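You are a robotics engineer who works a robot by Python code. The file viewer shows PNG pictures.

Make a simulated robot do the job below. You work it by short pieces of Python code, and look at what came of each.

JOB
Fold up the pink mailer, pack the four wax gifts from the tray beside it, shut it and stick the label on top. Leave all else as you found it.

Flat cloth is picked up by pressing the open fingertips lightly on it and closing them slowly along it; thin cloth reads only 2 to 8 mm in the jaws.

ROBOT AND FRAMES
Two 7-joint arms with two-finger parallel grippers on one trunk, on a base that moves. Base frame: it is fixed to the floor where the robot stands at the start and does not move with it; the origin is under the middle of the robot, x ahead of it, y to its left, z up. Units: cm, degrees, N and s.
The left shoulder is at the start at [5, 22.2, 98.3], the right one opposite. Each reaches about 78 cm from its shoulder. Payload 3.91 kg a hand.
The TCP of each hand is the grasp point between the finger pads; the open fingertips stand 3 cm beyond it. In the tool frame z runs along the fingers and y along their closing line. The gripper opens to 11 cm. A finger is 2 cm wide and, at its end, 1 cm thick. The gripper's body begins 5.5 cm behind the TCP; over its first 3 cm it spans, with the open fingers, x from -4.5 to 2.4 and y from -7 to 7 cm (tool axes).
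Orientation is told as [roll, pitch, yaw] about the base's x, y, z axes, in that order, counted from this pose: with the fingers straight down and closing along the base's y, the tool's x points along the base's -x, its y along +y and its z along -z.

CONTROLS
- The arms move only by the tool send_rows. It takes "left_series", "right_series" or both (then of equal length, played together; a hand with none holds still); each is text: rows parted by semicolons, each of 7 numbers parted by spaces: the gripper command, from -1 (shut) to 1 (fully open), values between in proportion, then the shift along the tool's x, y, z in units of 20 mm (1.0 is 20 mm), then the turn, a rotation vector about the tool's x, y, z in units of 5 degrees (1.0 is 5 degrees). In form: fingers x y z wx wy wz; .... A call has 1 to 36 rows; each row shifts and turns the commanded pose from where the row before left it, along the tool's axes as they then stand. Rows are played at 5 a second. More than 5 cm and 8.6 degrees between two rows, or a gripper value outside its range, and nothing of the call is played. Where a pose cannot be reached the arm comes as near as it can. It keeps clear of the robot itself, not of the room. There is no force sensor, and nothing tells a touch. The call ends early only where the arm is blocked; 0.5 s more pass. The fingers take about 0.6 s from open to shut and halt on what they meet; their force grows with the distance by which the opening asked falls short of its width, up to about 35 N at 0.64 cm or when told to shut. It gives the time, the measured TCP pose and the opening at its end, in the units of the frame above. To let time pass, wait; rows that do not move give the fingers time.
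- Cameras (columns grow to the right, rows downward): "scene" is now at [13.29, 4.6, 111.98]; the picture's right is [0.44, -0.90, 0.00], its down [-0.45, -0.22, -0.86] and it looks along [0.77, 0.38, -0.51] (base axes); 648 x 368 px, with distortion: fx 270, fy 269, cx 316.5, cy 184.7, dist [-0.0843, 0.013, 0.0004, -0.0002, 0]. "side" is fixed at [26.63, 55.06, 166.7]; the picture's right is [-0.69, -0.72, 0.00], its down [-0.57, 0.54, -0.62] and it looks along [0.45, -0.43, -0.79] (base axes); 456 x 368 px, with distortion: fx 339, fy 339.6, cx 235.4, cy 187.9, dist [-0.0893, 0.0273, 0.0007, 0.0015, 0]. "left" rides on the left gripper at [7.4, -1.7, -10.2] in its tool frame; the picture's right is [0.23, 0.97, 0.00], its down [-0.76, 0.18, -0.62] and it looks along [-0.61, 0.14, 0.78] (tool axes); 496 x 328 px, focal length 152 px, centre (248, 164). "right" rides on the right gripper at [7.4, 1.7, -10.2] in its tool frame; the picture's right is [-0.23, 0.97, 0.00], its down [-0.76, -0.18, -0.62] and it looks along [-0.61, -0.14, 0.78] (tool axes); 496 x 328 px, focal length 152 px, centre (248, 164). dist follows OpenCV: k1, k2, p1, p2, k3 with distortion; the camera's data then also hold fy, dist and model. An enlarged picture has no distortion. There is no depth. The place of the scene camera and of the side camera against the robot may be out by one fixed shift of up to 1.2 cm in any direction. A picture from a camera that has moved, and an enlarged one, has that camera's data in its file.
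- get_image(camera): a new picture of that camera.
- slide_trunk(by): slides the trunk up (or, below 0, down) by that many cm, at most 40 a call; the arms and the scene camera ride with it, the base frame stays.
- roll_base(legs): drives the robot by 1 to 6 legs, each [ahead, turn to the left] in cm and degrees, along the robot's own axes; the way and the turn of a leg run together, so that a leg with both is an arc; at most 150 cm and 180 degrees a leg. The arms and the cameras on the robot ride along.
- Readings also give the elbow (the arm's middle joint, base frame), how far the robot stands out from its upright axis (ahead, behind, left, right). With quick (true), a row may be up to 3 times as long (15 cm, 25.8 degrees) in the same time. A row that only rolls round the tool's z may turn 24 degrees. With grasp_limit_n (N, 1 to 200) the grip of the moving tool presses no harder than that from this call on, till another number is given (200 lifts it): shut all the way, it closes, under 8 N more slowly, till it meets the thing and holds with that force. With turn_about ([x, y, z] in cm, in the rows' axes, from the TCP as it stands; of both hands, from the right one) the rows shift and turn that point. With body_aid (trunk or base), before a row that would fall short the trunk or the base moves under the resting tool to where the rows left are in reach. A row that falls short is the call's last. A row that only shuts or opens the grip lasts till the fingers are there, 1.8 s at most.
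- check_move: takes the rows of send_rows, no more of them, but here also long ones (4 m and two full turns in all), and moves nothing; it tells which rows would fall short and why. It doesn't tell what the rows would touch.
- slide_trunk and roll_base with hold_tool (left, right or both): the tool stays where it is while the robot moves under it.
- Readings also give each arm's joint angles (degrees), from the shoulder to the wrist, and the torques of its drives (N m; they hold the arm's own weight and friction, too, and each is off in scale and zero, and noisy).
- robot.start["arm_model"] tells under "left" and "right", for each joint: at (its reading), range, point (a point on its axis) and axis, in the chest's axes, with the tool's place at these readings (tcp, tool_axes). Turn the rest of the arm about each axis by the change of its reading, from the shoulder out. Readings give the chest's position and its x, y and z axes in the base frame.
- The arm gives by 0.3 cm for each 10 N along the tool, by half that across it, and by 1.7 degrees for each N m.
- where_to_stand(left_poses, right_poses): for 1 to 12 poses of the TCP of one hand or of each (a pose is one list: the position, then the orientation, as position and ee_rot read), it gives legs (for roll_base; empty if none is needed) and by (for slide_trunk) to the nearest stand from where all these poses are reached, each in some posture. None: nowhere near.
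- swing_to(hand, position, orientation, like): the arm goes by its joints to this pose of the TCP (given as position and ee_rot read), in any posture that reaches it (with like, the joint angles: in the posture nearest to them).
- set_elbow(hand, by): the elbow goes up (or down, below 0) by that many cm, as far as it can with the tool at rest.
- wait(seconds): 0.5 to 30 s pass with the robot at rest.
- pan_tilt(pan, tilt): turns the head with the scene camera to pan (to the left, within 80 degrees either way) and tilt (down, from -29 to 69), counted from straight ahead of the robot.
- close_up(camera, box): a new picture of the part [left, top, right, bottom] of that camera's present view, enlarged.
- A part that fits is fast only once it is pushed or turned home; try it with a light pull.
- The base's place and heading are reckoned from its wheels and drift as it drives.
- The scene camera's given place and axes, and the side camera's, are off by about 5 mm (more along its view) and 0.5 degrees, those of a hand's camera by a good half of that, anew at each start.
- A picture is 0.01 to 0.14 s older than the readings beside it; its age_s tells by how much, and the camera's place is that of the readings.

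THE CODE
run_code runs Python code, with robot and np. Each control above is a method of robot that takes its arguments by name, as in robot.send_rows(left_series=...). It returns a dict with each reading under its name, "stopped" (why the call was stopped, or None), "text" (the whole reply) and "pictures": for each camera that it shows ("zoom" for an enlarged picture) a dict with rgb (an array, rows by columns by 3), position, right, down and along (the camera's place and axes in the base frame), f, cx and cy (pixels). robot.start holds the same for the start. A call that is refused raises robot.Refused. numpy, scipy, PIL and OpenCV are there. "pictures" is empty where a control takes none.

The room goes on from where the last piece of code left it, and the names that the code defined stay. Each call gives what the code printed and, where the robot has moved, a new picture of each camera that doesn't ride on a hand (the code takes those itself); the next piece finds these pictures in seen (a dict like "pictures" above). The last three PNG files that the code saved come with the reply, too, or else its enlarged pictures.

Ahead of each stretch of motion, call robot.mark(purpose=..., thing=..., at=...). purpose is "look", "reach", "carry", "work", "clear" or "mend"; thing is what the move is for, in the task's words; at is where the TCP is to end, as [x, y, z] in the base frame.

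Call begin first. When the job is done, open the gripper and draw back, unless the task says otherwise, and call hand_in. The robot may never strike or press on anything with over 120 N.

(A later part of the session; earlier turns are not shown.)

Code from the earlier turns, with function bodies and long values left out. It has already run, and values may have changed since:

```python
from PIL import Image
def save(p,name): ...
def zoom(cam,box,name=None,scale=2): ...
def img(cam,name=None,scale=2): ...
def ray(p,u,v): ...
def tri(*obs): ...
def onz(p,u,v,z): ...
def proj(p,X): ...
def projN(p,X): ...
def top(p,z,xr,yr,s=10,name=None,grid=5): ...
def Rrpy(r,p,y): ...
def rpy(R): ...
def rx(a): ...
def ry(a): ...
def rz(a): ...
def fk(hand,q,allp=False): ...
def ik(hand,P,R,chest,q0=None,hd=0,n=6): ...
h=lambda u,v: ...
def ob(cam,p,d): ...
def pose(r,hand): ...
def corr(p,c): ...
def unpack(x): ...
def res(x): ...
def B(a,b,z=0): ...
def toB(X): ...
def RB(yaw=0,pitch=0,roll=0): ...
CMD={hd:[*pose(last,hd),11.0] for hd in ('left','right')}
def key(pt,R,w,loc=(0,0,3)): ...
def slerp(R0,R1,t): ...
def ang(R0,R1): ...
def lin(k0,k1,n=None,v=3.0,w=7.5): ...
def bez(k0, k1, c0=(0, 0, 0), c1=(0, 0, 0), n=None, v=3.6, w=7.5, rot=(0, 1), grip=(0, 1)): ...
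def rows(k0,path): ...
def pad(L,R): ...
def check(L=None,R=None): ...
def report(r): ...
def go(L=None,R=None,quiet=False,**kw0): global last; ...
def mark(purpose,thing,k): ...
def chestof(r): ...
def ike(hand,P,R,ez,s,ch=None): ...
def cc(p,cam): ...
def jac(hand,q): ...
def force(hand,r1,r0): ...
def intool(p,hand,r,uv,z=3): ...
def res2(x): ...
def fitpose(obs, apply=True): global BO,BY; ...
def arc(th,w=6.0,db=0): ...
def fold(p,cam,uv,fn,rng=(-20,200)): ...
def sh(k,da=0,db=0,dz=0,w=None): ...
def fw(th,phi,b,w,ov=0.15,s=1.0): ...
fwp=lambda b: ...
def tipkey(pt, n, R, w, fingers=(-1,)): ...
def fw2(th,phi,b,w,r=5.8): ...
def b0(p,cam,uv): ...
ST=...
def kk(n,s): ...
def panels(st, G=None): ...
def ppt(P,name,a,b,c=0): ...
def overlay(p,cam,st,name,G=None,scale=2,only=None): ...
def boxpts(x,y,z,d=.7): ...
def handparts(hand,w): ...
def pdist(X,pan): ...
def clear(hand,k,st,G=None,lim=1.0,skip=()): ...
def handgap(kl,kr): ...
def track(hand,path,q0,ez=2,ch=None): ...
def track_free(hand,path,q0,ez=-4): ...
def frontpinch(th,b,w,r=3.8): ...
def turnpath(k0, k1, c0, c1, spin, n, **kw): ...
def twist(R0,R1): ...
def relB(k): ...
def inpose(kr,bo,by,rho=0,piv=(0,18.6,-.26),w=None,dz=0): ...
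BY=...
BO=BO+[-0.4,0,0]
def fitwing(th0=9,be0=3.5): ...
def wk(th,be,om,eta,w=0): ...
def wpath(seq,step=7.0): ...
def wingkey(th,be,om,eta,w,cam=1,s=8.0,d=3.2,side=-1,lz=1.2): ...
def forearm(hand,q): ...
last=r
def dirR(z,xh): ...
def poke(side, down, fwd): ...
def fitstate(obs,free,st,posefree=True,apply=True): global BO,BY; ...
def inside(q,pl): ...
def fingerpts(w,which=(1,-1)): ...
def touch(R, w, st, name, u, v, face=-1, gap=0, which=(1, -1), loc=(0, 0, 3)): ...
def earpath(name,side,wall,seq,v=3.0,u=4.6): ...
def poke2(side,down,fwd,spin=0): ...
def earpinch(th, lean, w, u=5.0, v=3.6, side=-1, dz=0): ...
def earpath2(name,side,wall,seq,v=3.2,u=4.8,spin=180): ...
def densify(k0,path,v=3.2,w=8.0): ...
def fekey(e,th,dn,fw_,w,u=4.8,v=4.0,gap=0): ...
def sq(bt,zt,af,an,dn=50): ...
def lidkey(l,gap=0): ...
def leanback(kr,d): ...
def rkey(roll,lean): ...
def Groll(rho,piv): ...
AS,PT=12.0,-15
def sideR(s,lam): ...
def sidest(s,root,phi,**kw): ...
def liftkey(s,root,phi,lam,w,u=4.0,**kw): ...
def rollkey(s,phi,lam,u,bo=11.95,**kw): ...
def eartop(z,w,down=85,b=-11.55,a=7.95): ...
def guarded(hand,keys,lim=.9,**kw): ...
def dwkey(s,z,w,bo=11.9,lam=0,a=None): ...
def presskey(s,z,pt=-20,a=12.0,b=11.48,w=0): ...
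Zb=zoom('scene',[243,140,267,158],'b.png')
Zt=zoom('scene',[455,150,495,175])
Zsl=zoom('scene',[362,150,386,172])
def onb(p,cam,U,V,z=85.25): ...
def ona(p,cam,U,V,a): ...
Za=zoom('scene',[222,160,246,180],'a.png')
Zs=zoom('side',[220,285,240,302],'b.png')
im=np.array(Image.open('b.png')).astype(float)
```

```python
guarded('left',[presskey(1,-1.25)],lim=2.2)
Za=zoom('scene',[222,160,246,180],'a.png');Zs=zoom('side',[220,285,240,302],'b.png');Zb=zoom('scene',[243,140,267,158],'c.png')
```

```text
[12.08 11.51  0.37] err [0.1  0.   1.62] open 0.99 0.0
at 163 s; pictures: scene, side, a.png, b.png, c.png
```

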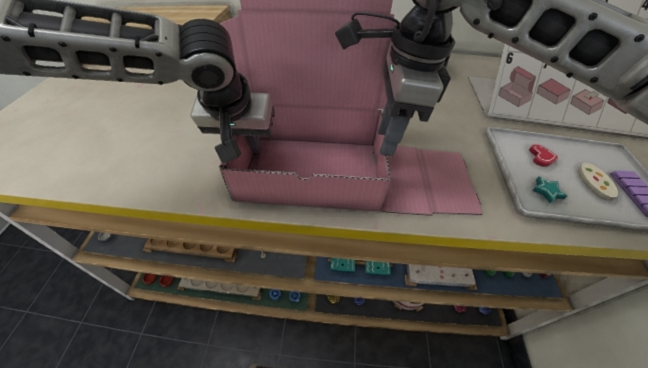

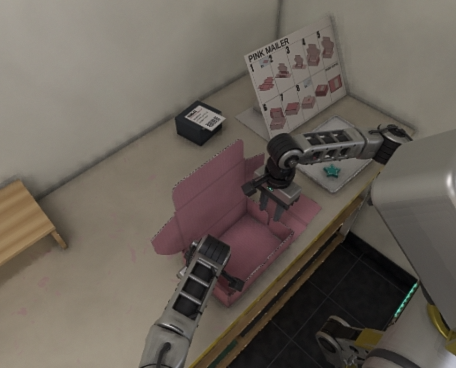

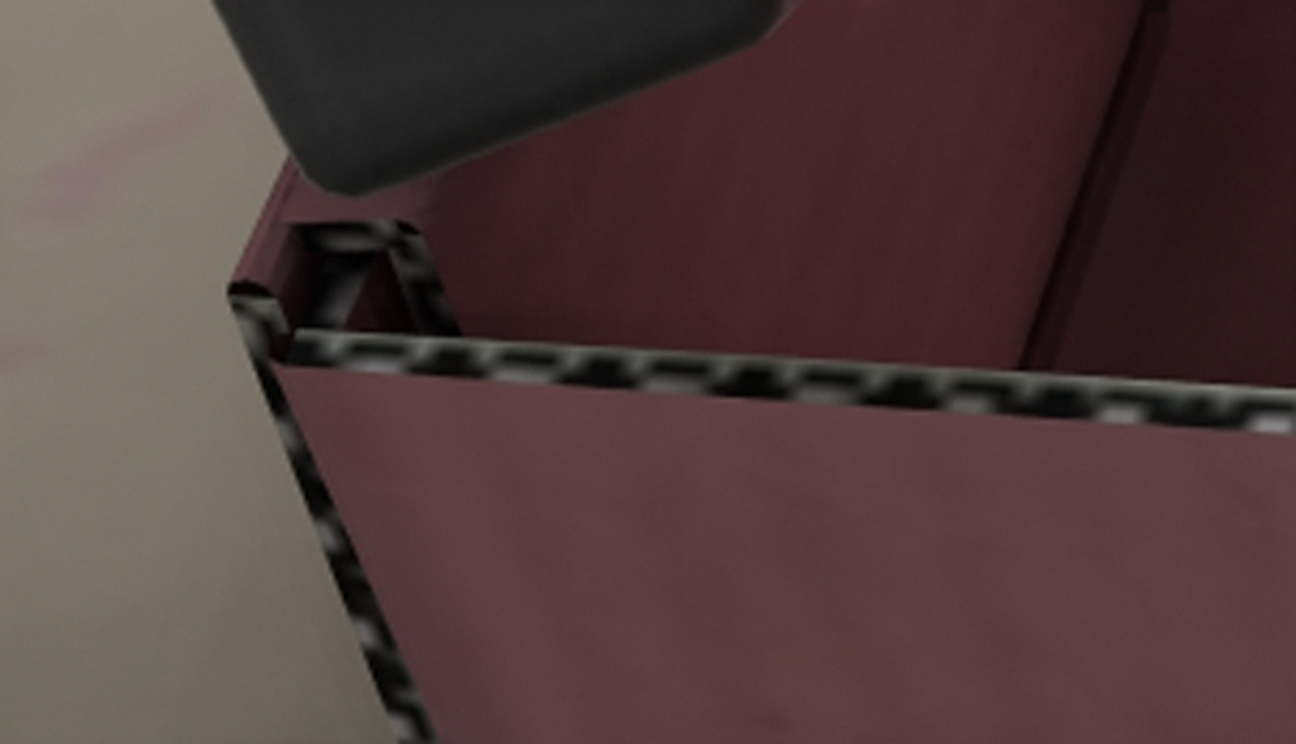

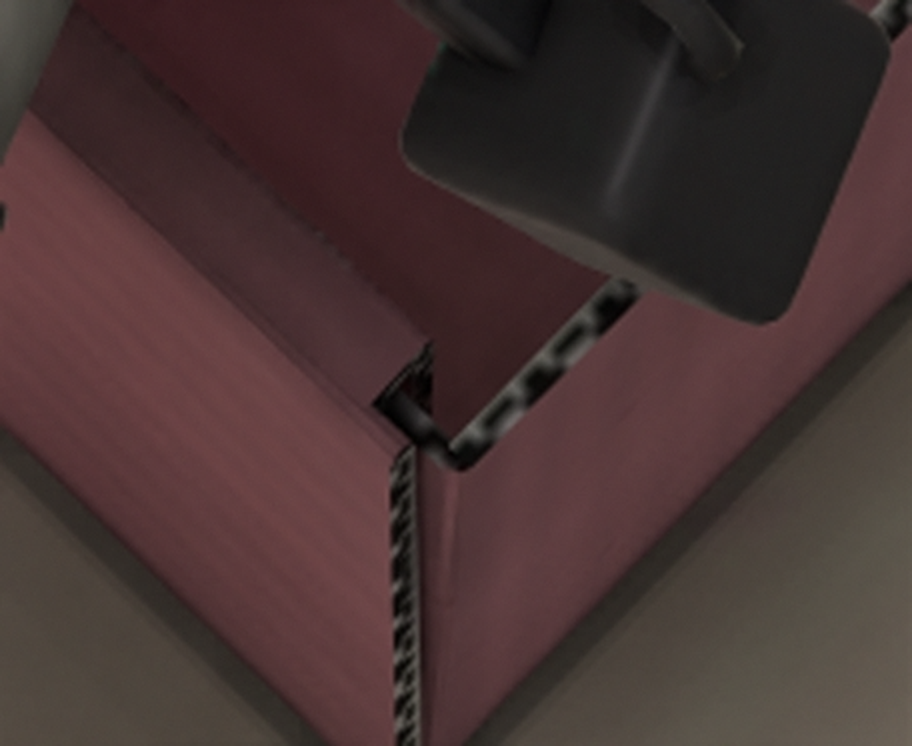

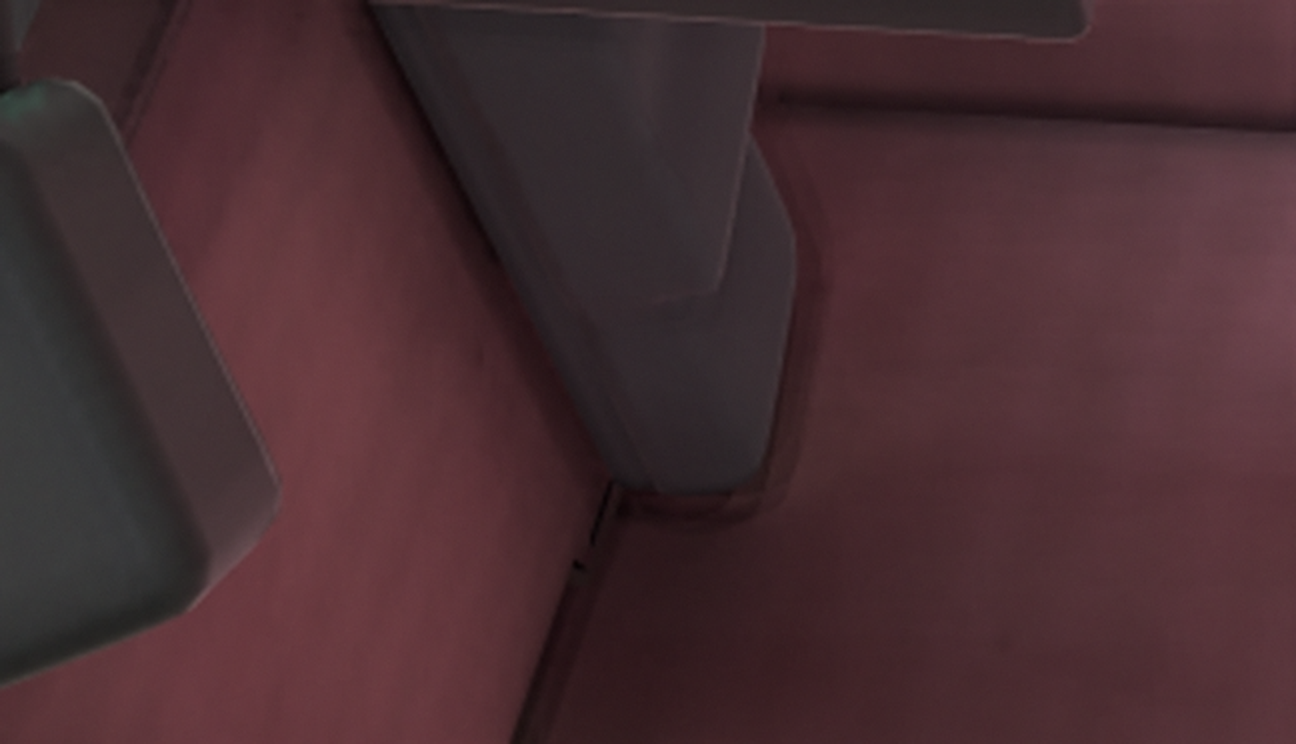

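```python
def palmkey(s,z,pt,a=6.85,b=11.48,w=0): return key(B(a,s*b,z),RB(0,pt,0),w,(2.4,0,-5.5))
print(toB(CMD['left'][0]+CMD['left'][1]@[2.4,0,-5.5]))
guarded('left',[palmkey(1,5.65,-24)],lim=2.2)
Pm,Rm=pose(last,'left');print('palm',toB(Pm+Rm@[2.4,0,-5.5]))
Za=zoom('scene',[222,160,246,180],'a.png');Zs=zoom('side',[220,285,240,302],'b.png');Zb=zoom('scene',[243,140,267,158],'c.png')
```

```text
[ 6.84 11.48  5.92]
[12.27 11.46  0.53] err [-0.12 -0.03  1.72] open 0.97 0.0
palm [ 6.91 11.42  7.55]
at 164 s; pictures: scene, side, a.png, b.png, c.png
```

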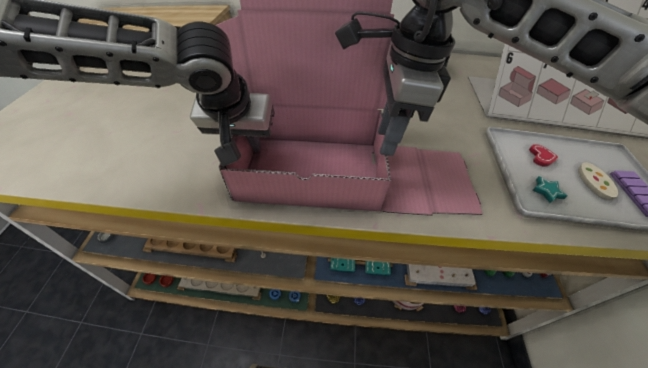

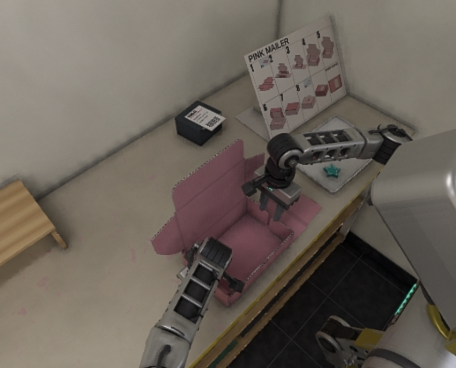

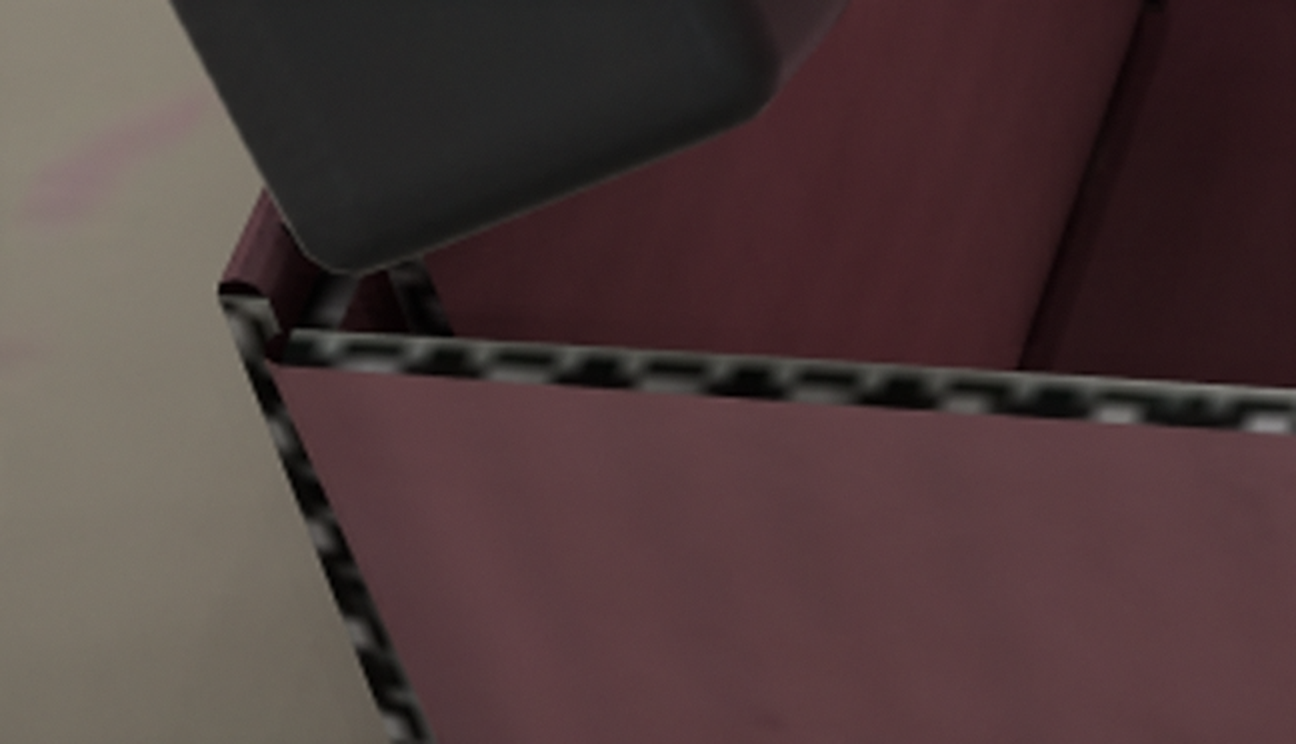

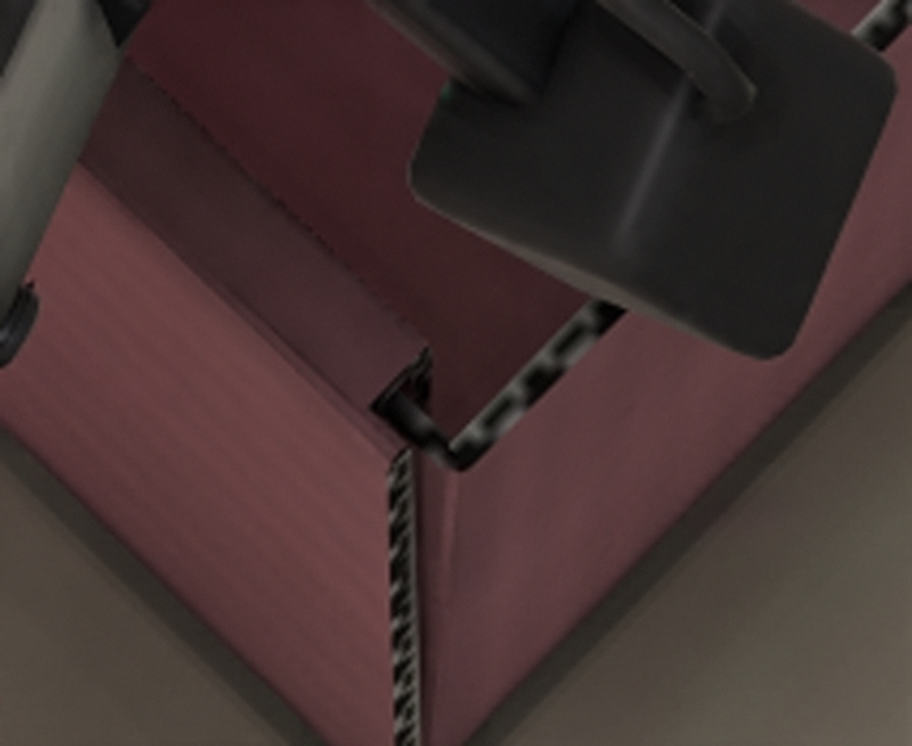

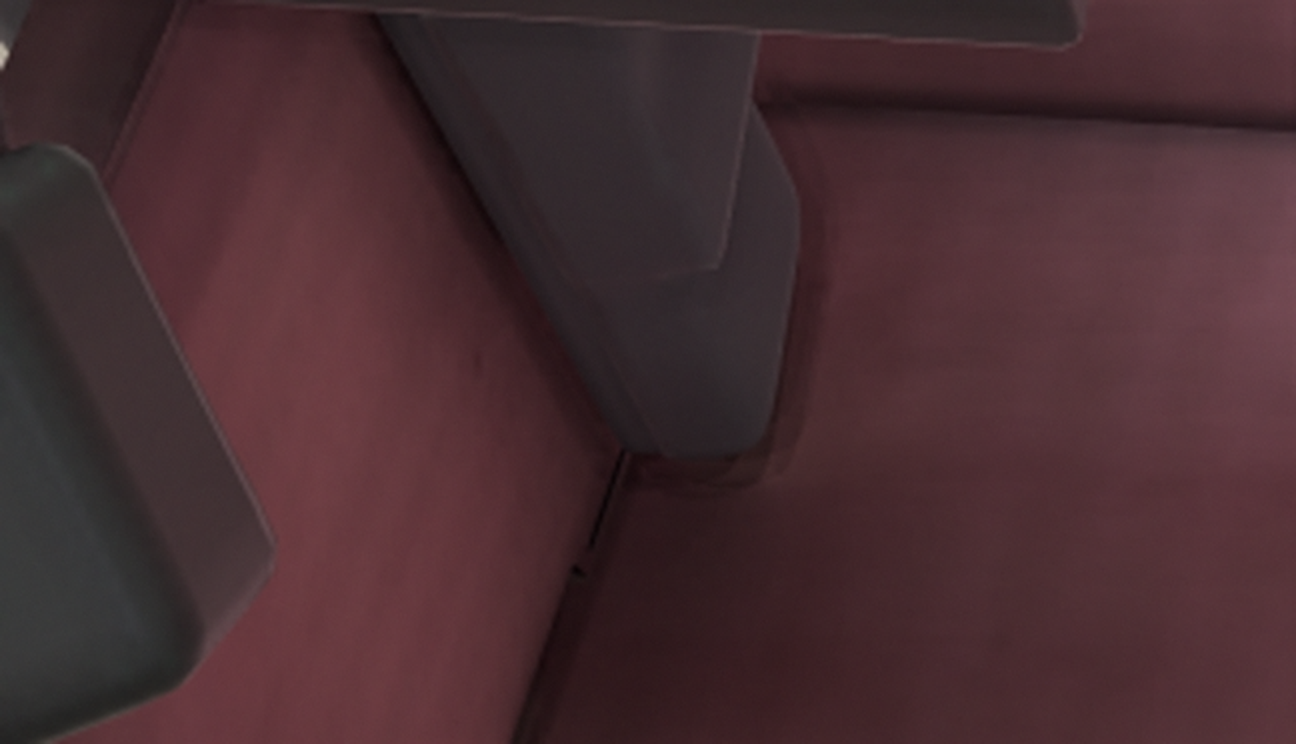

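```python
mark('work','left inner wall, checked for holding',presskey(1,2.0,-18))
k1=palmkey(1,7.3,-22.5);k2=palmkey(1,7.7,-21.5,w=2.2,b=11.3);k3=presskey(1,1.8,-18,b=11.1,w=2.6)
go(L=[k1,k2,k3])
Za=zoom('scene',[222,160,246,180],'a.png');Zs=zoom('side',[220,285,240,302],'b.png');Zb=zoom('scene',[243,140,267,158],'c.png')
```

```text
left tcp [59.11 36.71 89.81] tipB [11.76 11.12  1.71] err [-0.23  0.   -0.09] rot [0.28 0.11 0.07] open 2.58 q [ 107   38 -115  105   82  -66   69]
right tcp [57.04 13.73 95.44] tipB [  7.93 -11.53   7.2 ] err [-0.02  0.16  0.35] rot [-0.1 -0.1  0.1] open 3.63 q [ 86  26 -77  92 -91  97 -24]
t 165.8 stopped None chest [10.66, 19.41, 110.11]
at 166 s; pictures: scene, side, a.png, b.png, c.png
```

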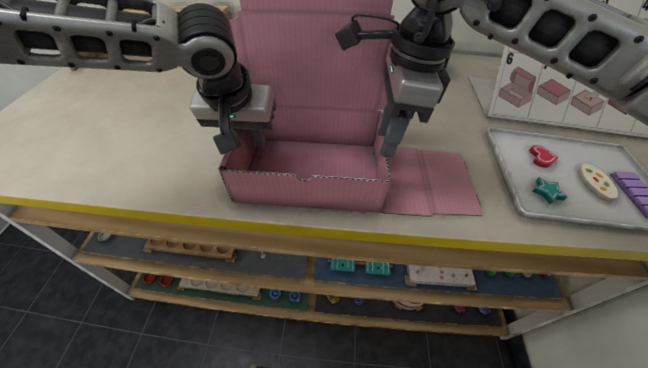

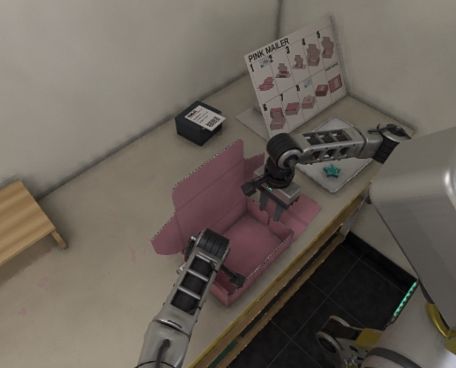

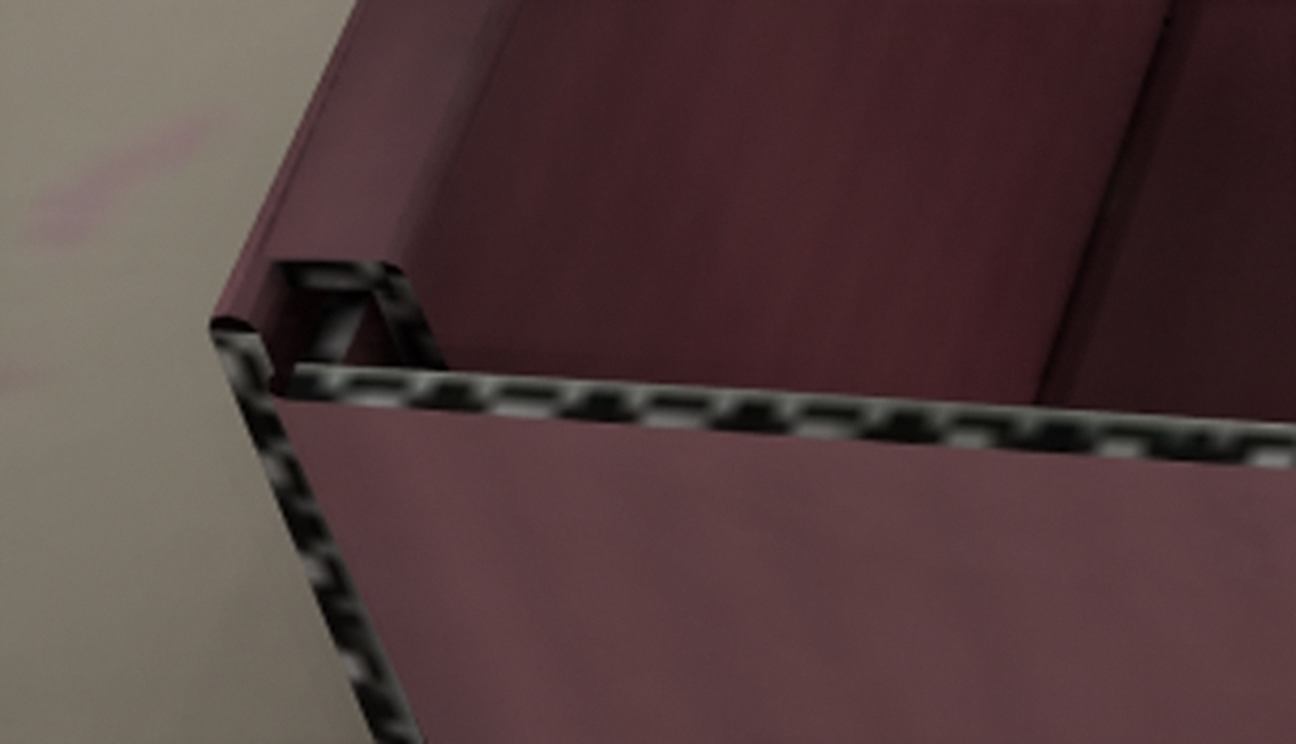

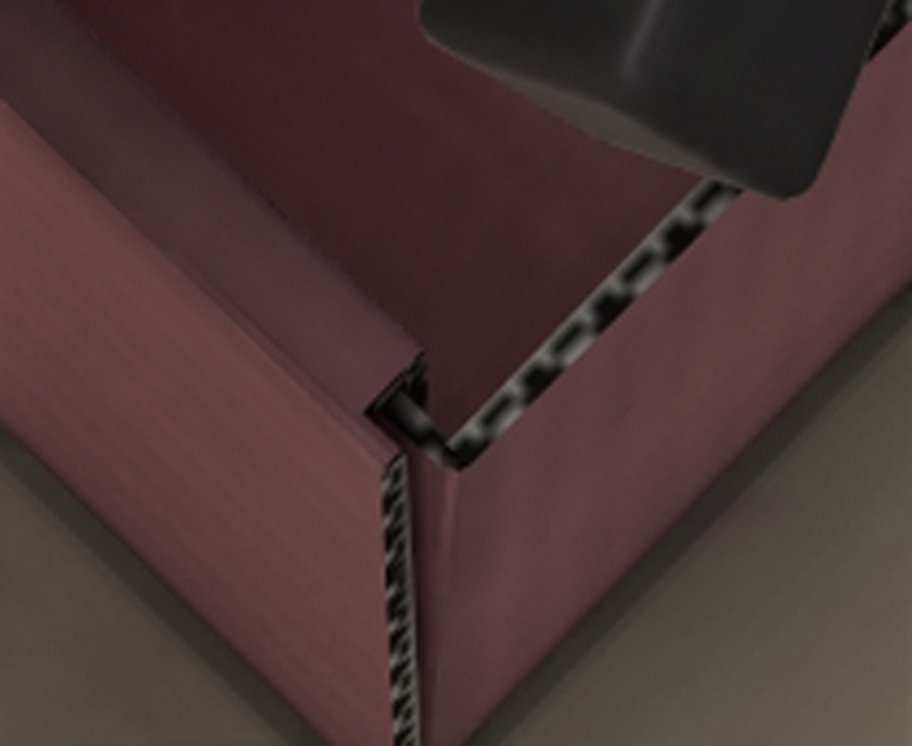

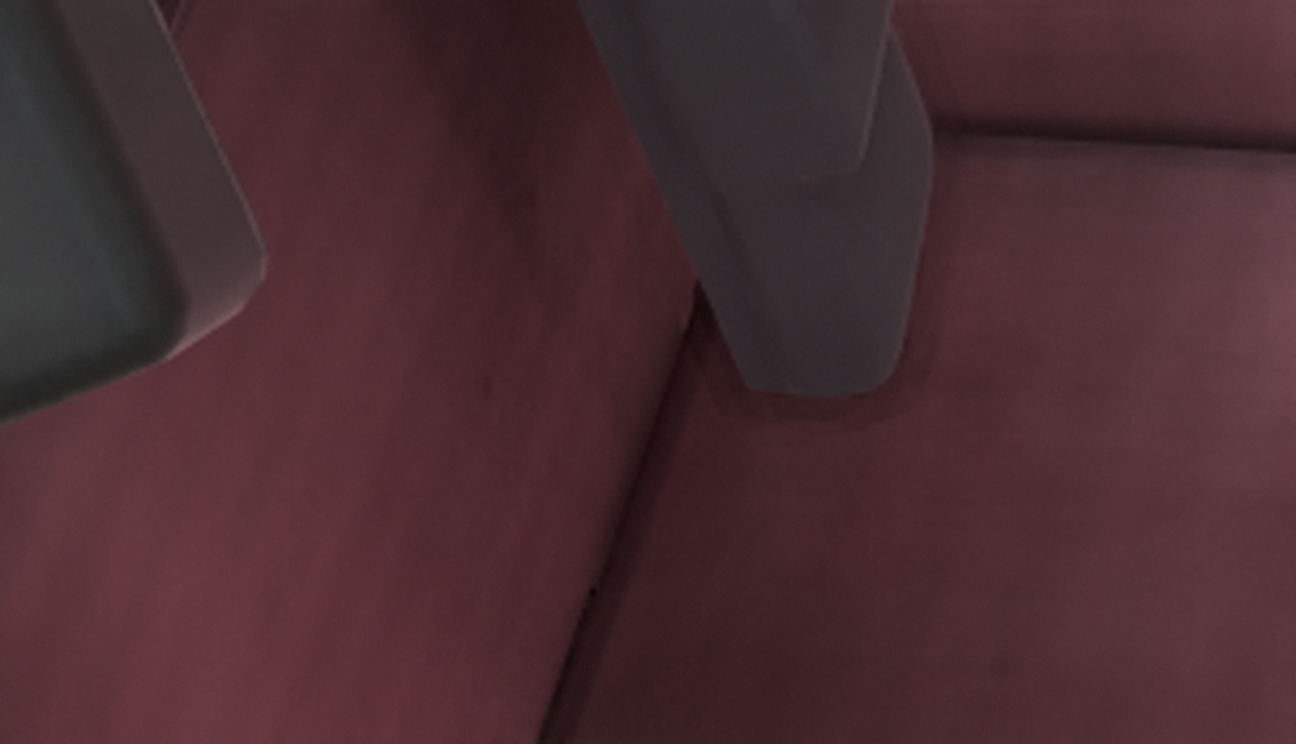

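```python
ST.update(root1=90,sa1=90,sb1=90)
def trayclear(hand,k):
    X=np.concatenate(list(handparts(hand,k[2]).values()))@k[1].T+k[0];m=(X[:,1]<-7.5)&(X[:,0]>48)&(X[:,0]<76)
    return round(float(X[m,2].min()-86.7),1) if m.any() else None
kLh=presskey(1,1.8,-18,a=11.9,b=11.52);kLr=relB(kLh);pivL=(0,11.88,-.26)
def lkey(roll): return inpose(kLr,BO,BY,roll,pivL)
kinR=key(B(AS,-24.3,3.3),sideR(-1,48),0);kpreR=key(B(AS,-30.4,5.2),sideR(-1,48),0)
k0=CMD['right'];k0u=[k0[0]+[0,0,1.3],k0[1],4.5]
apR=[k0u]+bez(k0u,kpreR,rz(BY)@[0,-3,5],rz(BY)@[0,-3,7],w=8.3,grip=(.1,.7))
n=len(apR);rolls=[13*np.clip((i+1-(n-6))/6,0,1)**1.3 for i in range(n)];lrr=[lkey(r_) for r_ in rolls]
stb=dict(ST,back=85,front=85)
for k,r_ in zip(apR,rolls): print(toB(k[0]+k[1]@[0,0,3]).round(1),round(r_),clear('right',k,stb,Groll(r_,pivL),lim=1.5),trayclear('right',k))
print('in',clear('right',kinR,stb,Groll(13,pivL),lim=1.5),trayclear('right',kinR),clear('left',lkey(13),stb,Groll(13,pivL),lim=1.0))
plR=[liftkey(-1,*a,back=85) for a in [(30,4,49,0),(41,8,53,0),(52,12,57,2),(64,18,60,4.2),(75,24,62,5.8),(85,30,63,6.4)]]
prR=[rollkey(-1,*a,bo=11.9,back=85) for a in [(42,61,4.3),(55,53,4.5),(70,43,4.7),(90,29,5),(110,15,5.2),(128,5,5.3),(141,1,5.3)]]
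for k,s in plR+prR: print(s['root_1'],s['sa_1']*2,toB(k[0]+k[1]@[0,0,3]).round(1),round(k[2],1),clear('right',k,s,lim=.5),handgap(kLh,k),trayclear('right',k))
full=densify(CMD['right'],apR+[kinR]+[k for k,s in plR+prR]+[dwkey(-1,3,1),presskey(-1,.5,-22)],v=4.5,w=8.5)
check(R=full[:36]);check(L=lrr)
tf=track_free('right',full,last['right_joint angles'])
for e,q in tf[::3]: print(e,q,forearm('right',q))
```

```text
[  7.9 -11.7   8.1] 0 ['f+/be_1 0.8', 'f-/fe_1 0.9'] None
[  8.2 -12.5   9.1] 0 [] None
[  8.5 -13.9  10. ] 0 [] None
[  8.9 -15.7  10.6] 0 [] None
[  9.4 -17.9  11. ] 0 [] None
[  9.8 -20.3  11.2] 0 [] 32.1
[ 10.3 -22.7  11.1] 0 [] 18.0
[ 10.8 -25.1  10.7] 1 [] 13.0
[ 11.2 -27.3  10.1] 3 [] 11.8
[ 11.6 -29.2   9.2] 5 [] 10.2
[ 11.9 -30.5   7.9] 8 [] 7.3
[ 12.  -30.8   6.3] 10 [] 5.5
[ 12.  -30.4   5.2] 13 [] 4.1
in ['f+/sb_1 0.5'] 2.2 ['f+/be1 -0.1', 'f+/root1 0.1', 'f+/sa1 -0.1', 'f+/sb1 0.3', 'f-/be1 -0.1', 'f-/root1 0.1', 'f-/sa1 -0.1', 'f-/sb1 -0.0']
30 4.0 [ 12.  -23.7   4.6] 0.0 ['f+/sb_1 0.0'] 28.5 3.4
41 8.0 [ 12.  -21.6   7.6] 0.0 ['f+/sb_1 0.0'] 26.1 6.8
52 12.0 [ 12.  -20.    8.7] 2.0 ['f+/sb_1 -0.1'] 23.8 8.0
64 18.0 [ 12.  -17.8   9.2] 4.2 ['f+/sb_1 -0.1'] 21.0 11.5
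75 24.0 [ 12.  -15.3   9.1] 5.8 ['f+/sb_1 -0.0'] 18.2 12.2
85 30.0 [ 12.  -12.7   8.8] 6.4 ['f+/sb_1 -0.0'] 15.6 12.8
90 42.0 [ 12.  -10.5   8.9] 6.5 ['f+/sb_1 0.0', 'f-/be_1 -0.1', 'f-/root_1 0.0'] 13.3 14.7
90 55.0 [ 12.  -10.1   8.5] 6.7 ['f+/sb_1 -0.0', 'f-/be_1 -0.1', 'f-/root_1 0.0'] 12.3 18.8
90 70.0 [12.  -9.6  7.9] 6.7 ['f+/sb_1 0.0', 'f-/be_1 -0.1', 'f-/root_1 0.0'] 11.4 None
90 90.0 [12.  -9.2  7. ] 6.4 ['f+/sb_1 -0.0', 'f-/be_1 -0.1', 'f-/root_1 0.0'] 10.8 None
90 110.0 [12.  -9.2  6. ] 5.8 ['f+/sb_1 -0.0', 'f-/be_1 -0.1', 'f-/root_1 0.0'] 10.1 None
90 128.0 [12.  -9.4  4.9] 5.0 ['f+/sb_1 0.0', 'f-/be_1 -0.1', 'f-/root_1 0.0', 'f-/sa_1 0.4'] 8.8 None
90 141.0 [12.  -9.8  4.2] 4.2 ['f+/sb_1 0.0', 'f-/be_1 -0.1', 'f-/root_1 0.0', 'f-/sa_1 0.2'] 8.5 None
check: every row is in reach
check: every row is in reach
0.0 [ 80  24 -67  92 -97 105 -25] (16.6, array([ 44., -12., 106.]), array([ 57.,  12., 115.]))
0.0 [ 79  37 -62 103 -98  97 -47] (17.4, array([ 41., -18., 106.]), array([ 55.,   5., 117.]))
0.0 [ 74  55 -59 107 -92  82 -80] (19.5, array([ 35., -25., 106.]), array([ 54.,  -6., 116.]))
0.0 [  68   67  -59  100  -76   67 -124] (19.9, array([ 30., -29., 106.]), array([ 55., -16., 112.]))
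0.0 [  69   69  -72   89  -54   60 -167] (15.6, array([ 29., -29., 106.]), array([ 57., -21., 105.]))
0.0 [  73   65  -79   96  -58   50 -159] (14.7, array([ 31., -28., 106.]), array([ 56., -15., 104.]))
0.0 [  74   61  -79   99  -50   44 -156] (15.3, array([ 33., -27., 106.]), array([ 56., -11., 105.]))
0.0 [  78   53  -84  102  -58   34 -146] (15.5, array([ 36., -25., 106.]), array([ 56.,  -4., 105.]))
0.0 [  79   46  -78  103  -85   52 -122] (17.7, array([ 39., -22., 106.]), array([ 56.,   1., 109.]))
0.0 [  80   34  -74  100 -101   75 -113] (17.1, array([ 42., -17., 106.]), array([ 56.,   8., 112.]))
0.0 [  81   24  -76   95 -110   91 -111] (16.8, array([ 44., -12., 106.]), array([ 55.,  14., 111.]))
0.0 [  81   27  -87  101 -119   84 -105] (16.4, array([ 44., -13., 106.]), array([ 53.,  14., 106.]))
at 166 s; pictures: scene, side
```

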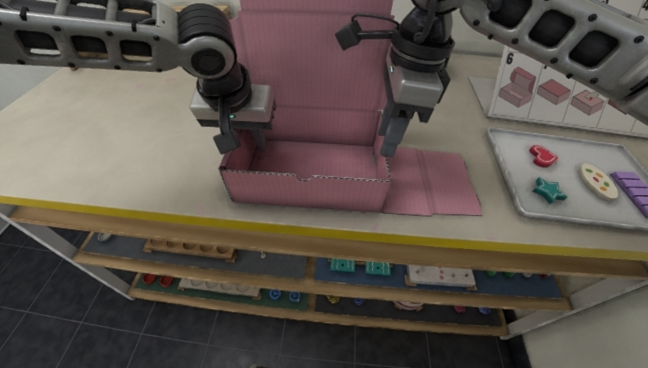

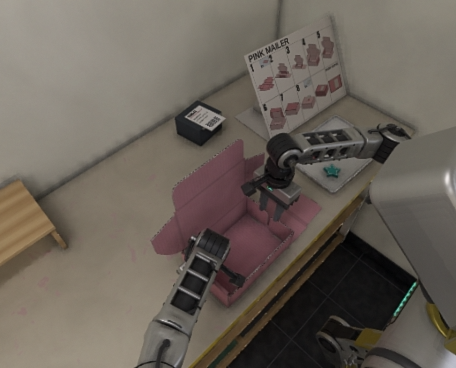

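```python
mark('reach','left wall of the mailer, to hold it',kLh)
go(L=[[kLh[0],kLh[1],1.6],kLh,kLh],grasp_limit_n=200,quiet=True);print(last['left_opening'])
mark('reach','right side flap of the mailer',kpreR);go(L=lrr,R=apR)
Zc=zoom('scene',[180,20,560,250]);Zs=zoom('side',[130,120,360,340]);Zr=img('right')
G=Groll(13,pivL)
overlay(Zc,'scene',stb,'a.png',G);overlay(Zs,'side',stb,'b.png',G);overlay(Zr,'right',stb,'c.png',G)
```

```text
0.9
left tcp [59.13 38.37 89.91] tipB [11.85 12.12  1.88] err [-0.05  0.13  0.05] rot [-0.04 -0.08  0.18] open 0.9 q [ 103   49 -112  107   86  -56   62]
right tcp [61.13 -6.87 92.54] tipB [ 12.02 -30.37   5.35] err [0.02 0.03 0.15] rot [0.03 0.07 0.04] open 0.03 q [  57   67  -56   89  -61   65 -164]
t 169.8 stopped None chest [10.7, 19.39, 110.11]
at 170 s; pictures: scene, side, a.png, b.png, c.png
```

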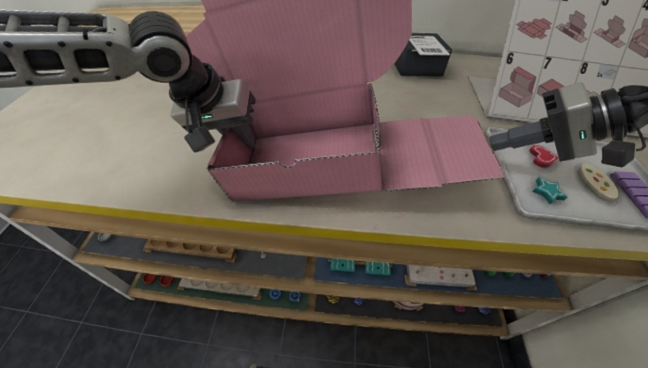

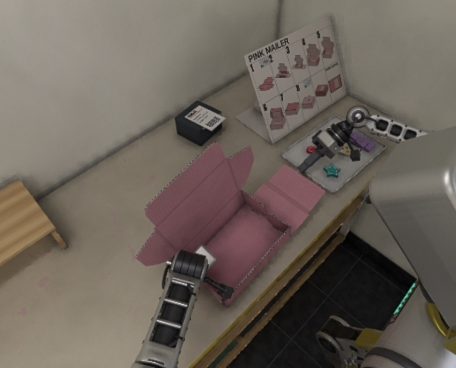

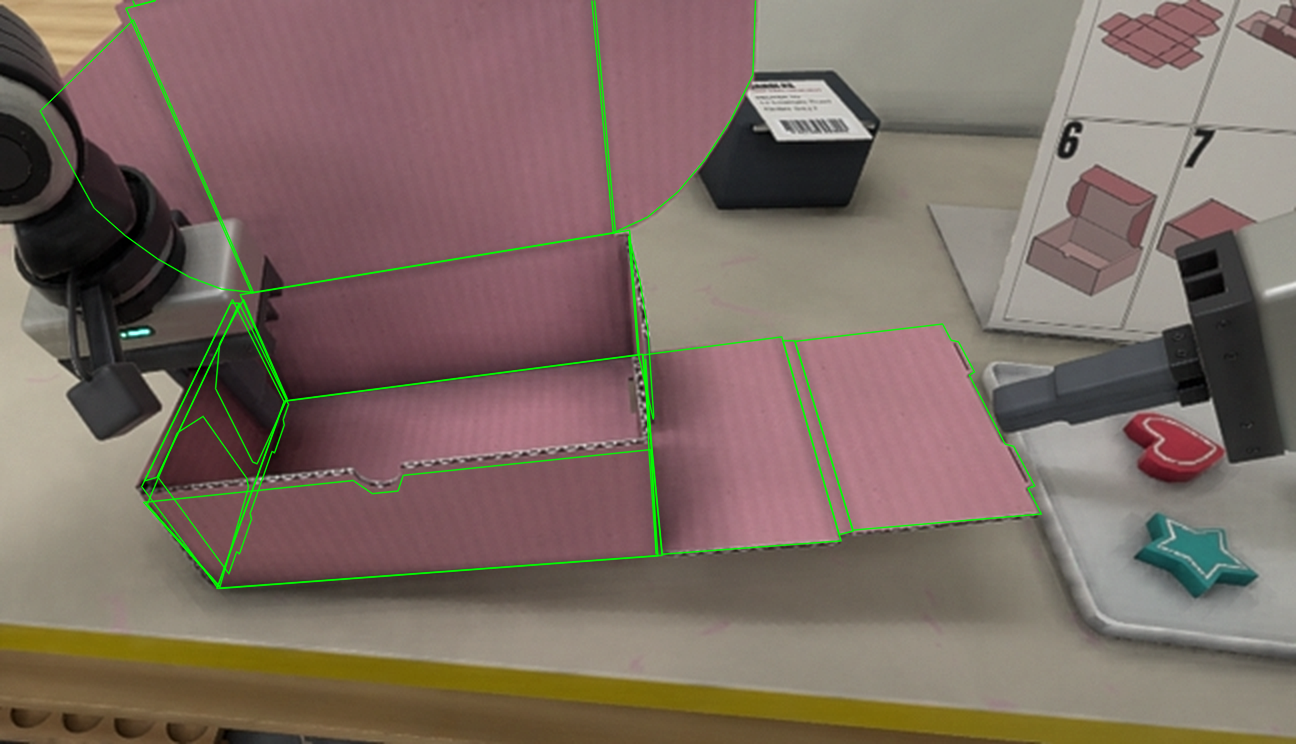

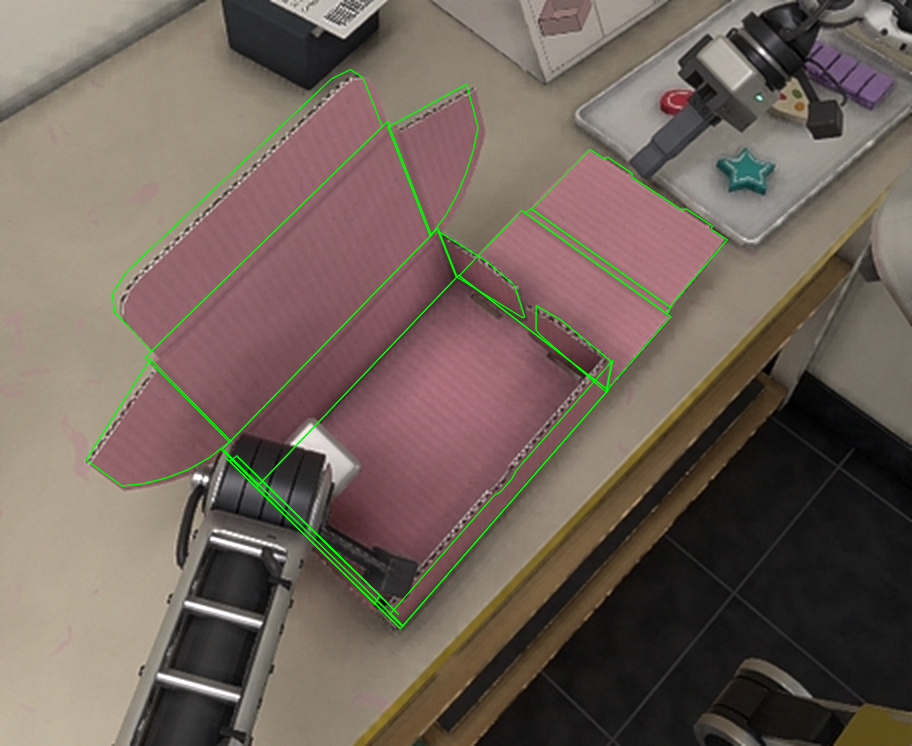

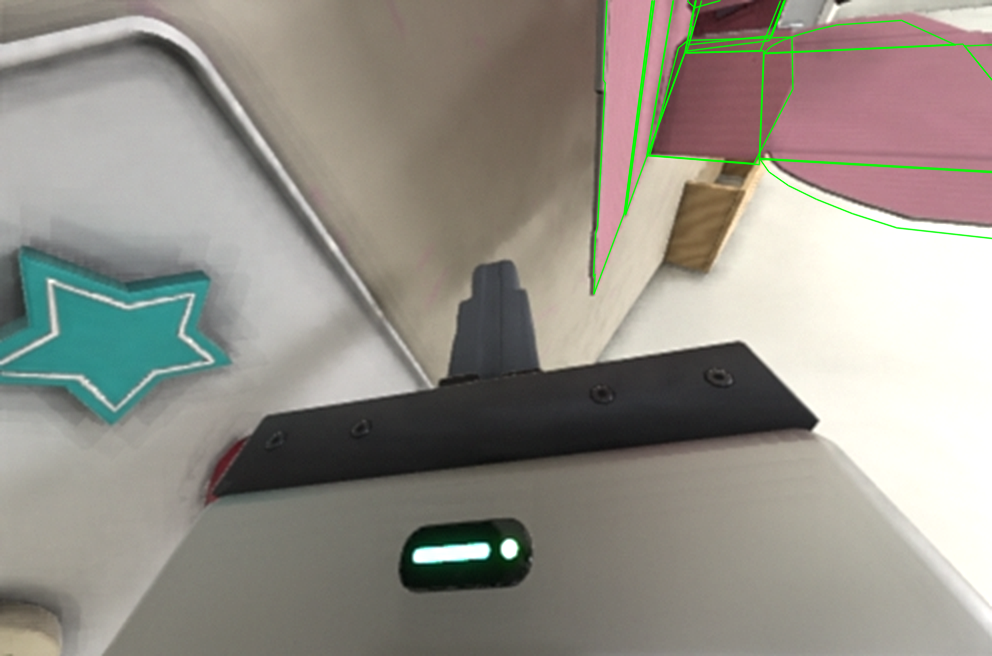

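```python
ZrStar=Zr;ST.update(front=87.8,back=87,be_1=88,fe_1=89)
p1=[key(B(AS,-28.6,3.9),sideR(-1,48),0),key(B(AS,-26.1,3.3),sideR(-1,48),0),kinR]
mark('reach','right side flap of the mailer',kinR);go(R=p1,quiet=True)
pa=lin(kinR,plR[0][0],n=4);la=[lkey(r_) for r_ in (10,6.3,2.6,0)]+[sh(lkey(0),dz=-.15)]
k58,s58=liftkey(-1,58,15,58.5,3.1)
pb=densify(plR[0][0],[plR[1][0],plR[2][0],k58],v=2.0)
mark('work','right side wall of the mailer',k58);go(R=pa+pb,L=la)
Zc=zoom('scene',[200,40,520,240]);Zs=zoom('side',[170,140,350,320]);Zr=img('right')
overlay(Zc,'scene',s58,'a.png');overlay(Zs,'side',s58,'b.png');overlay(Zr,'right',s58,'c.png')
```

```text
left tcp [59.15 37.11 89.96] tipB [11.83 11.49  1.86] err [-0.08 -0.02  0.21] rot [-0.28 -0.11  0.19] open 0.9 q [ 107   39 -115  105   82  -65   69]
right tcp [60.58  4.33 95.9 ] tipB [ 11.89 -18.85   9.12] err [-0.11  0.13  0.09] rot [-0.26  0.12 -0.09] open 3.09 q [  58   59  -56   99  -63   54 -149]
t 172.8 stopped None chest [10.69, 19.41, 110.12]
at 173 s; pictures: scene, side, a.png, b.png, c.png
```

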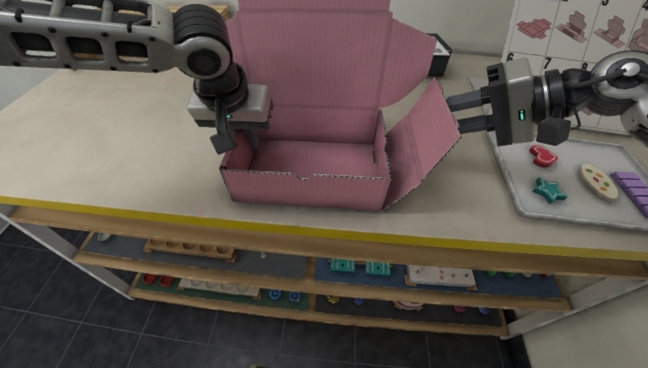

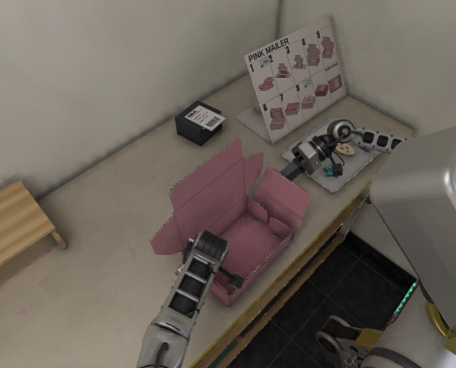

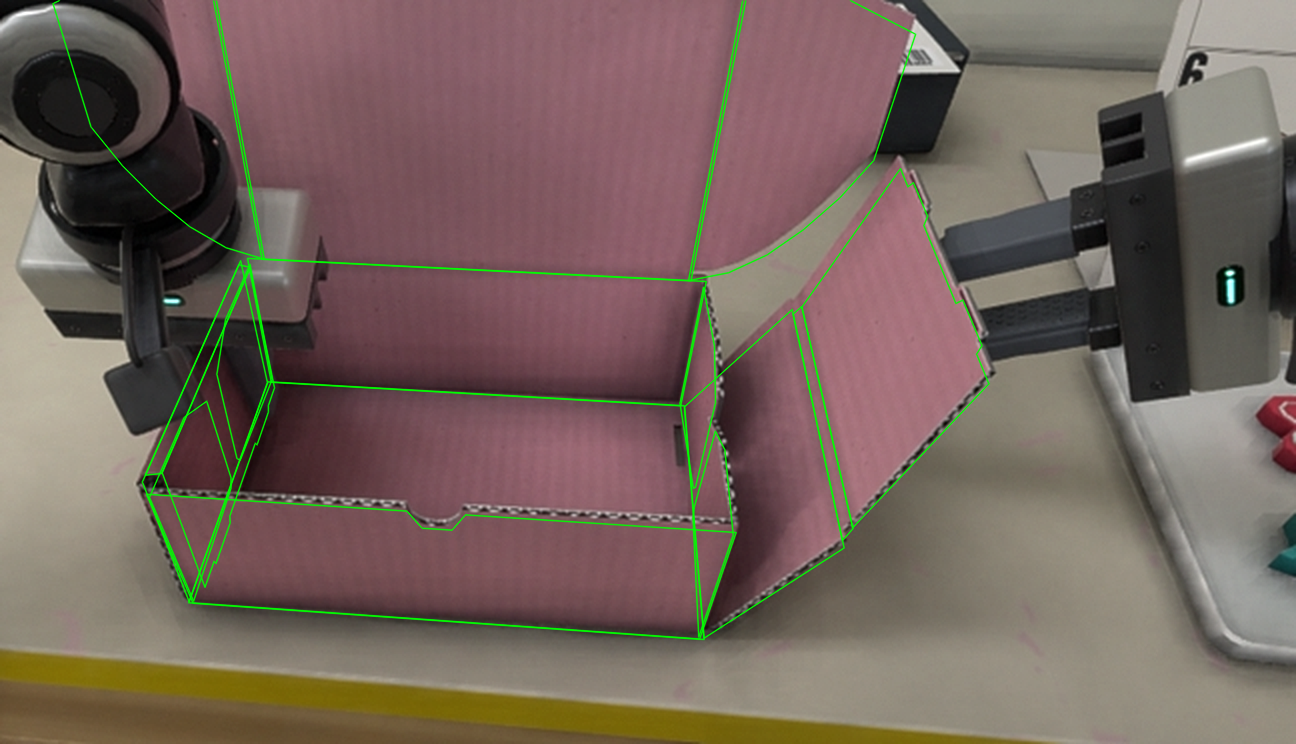

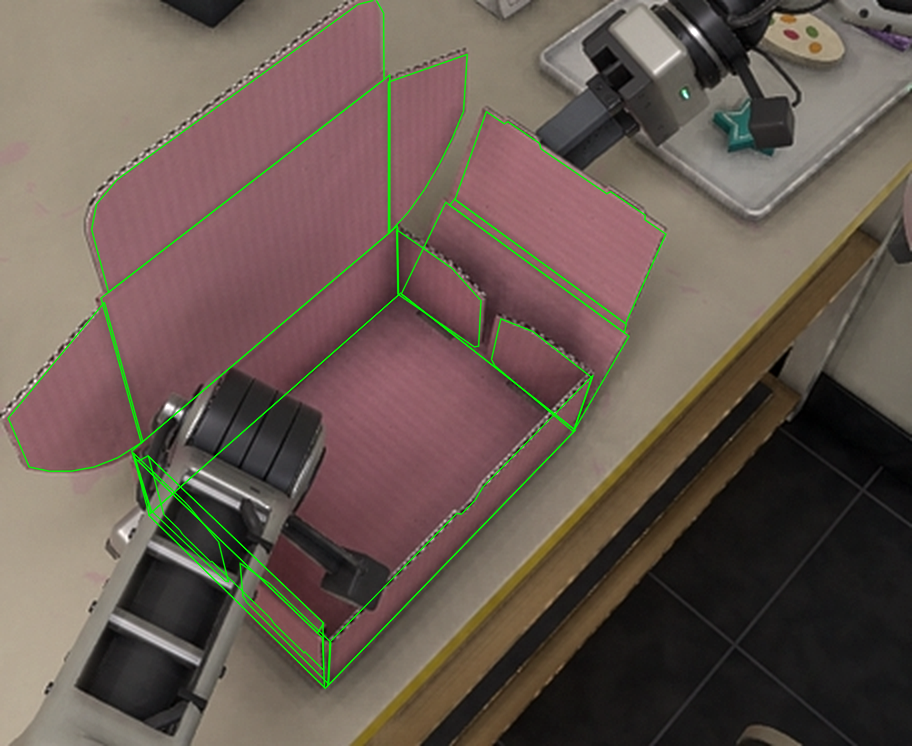

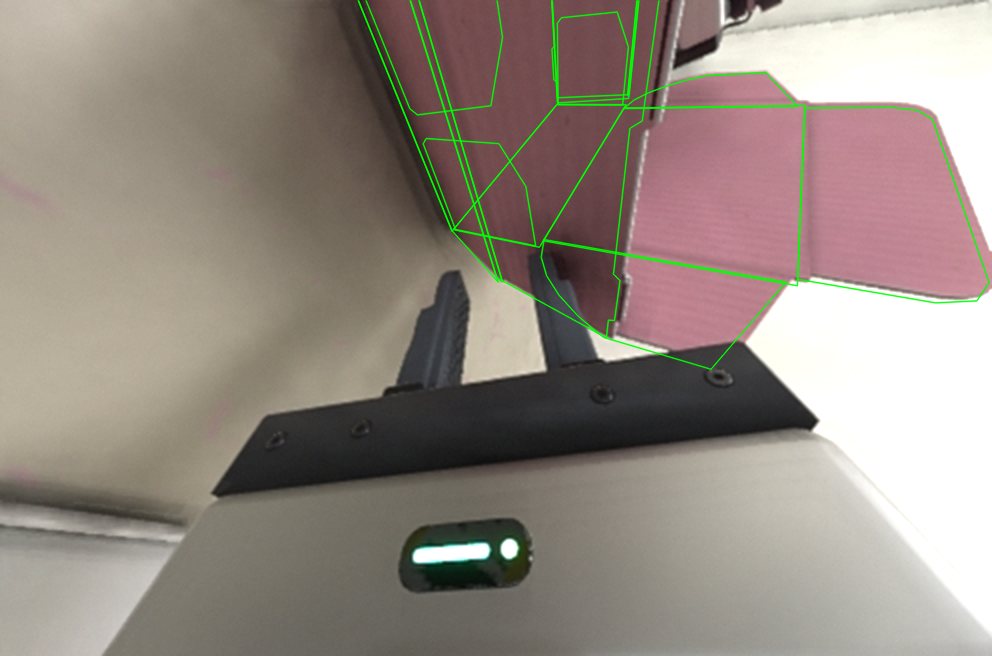

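```python
pc=densify(CMD['right'],[k for k,s in plR[3:]+prR[:4]],v=1.8,w=6)
mark('work','right side wall of the mailer',prR[-1][0]);go(R=pc)
Zc=zoom('scene',[200,40,520,240]);Zs=zoom('side',[170,140,350,320]);Zr=img('right')
st=dict(prR[3][1],back=87)
overlay(Zc,'scene',st,'a.png');overlay(Zs,'side',st,'b.png');overlay(Zr,'right',st,'c.png')
```

```text
left tcp [59.16 37.13 89.86] tipB [11.84 11.53  1.76] err [-0.07  0.    0.11] rot [ 0.2  -0.19  0.24] open 0.9 q [ 107   39 -115  106   82  -66   69]
right tcp [60.3  15.   94.95] tipB [12.   -9.23  7.17] err [ 0.03 -0.    0.15] rot [-0.06 -0.11  0.07] open 6.39 q [  83   38  -78  101  -95   66 -114]
t 176.0 stopped None chest [10.73, 19.41, 109.69]
at 176 s; pictures: scene, side, a.png, b.png, c.png
```

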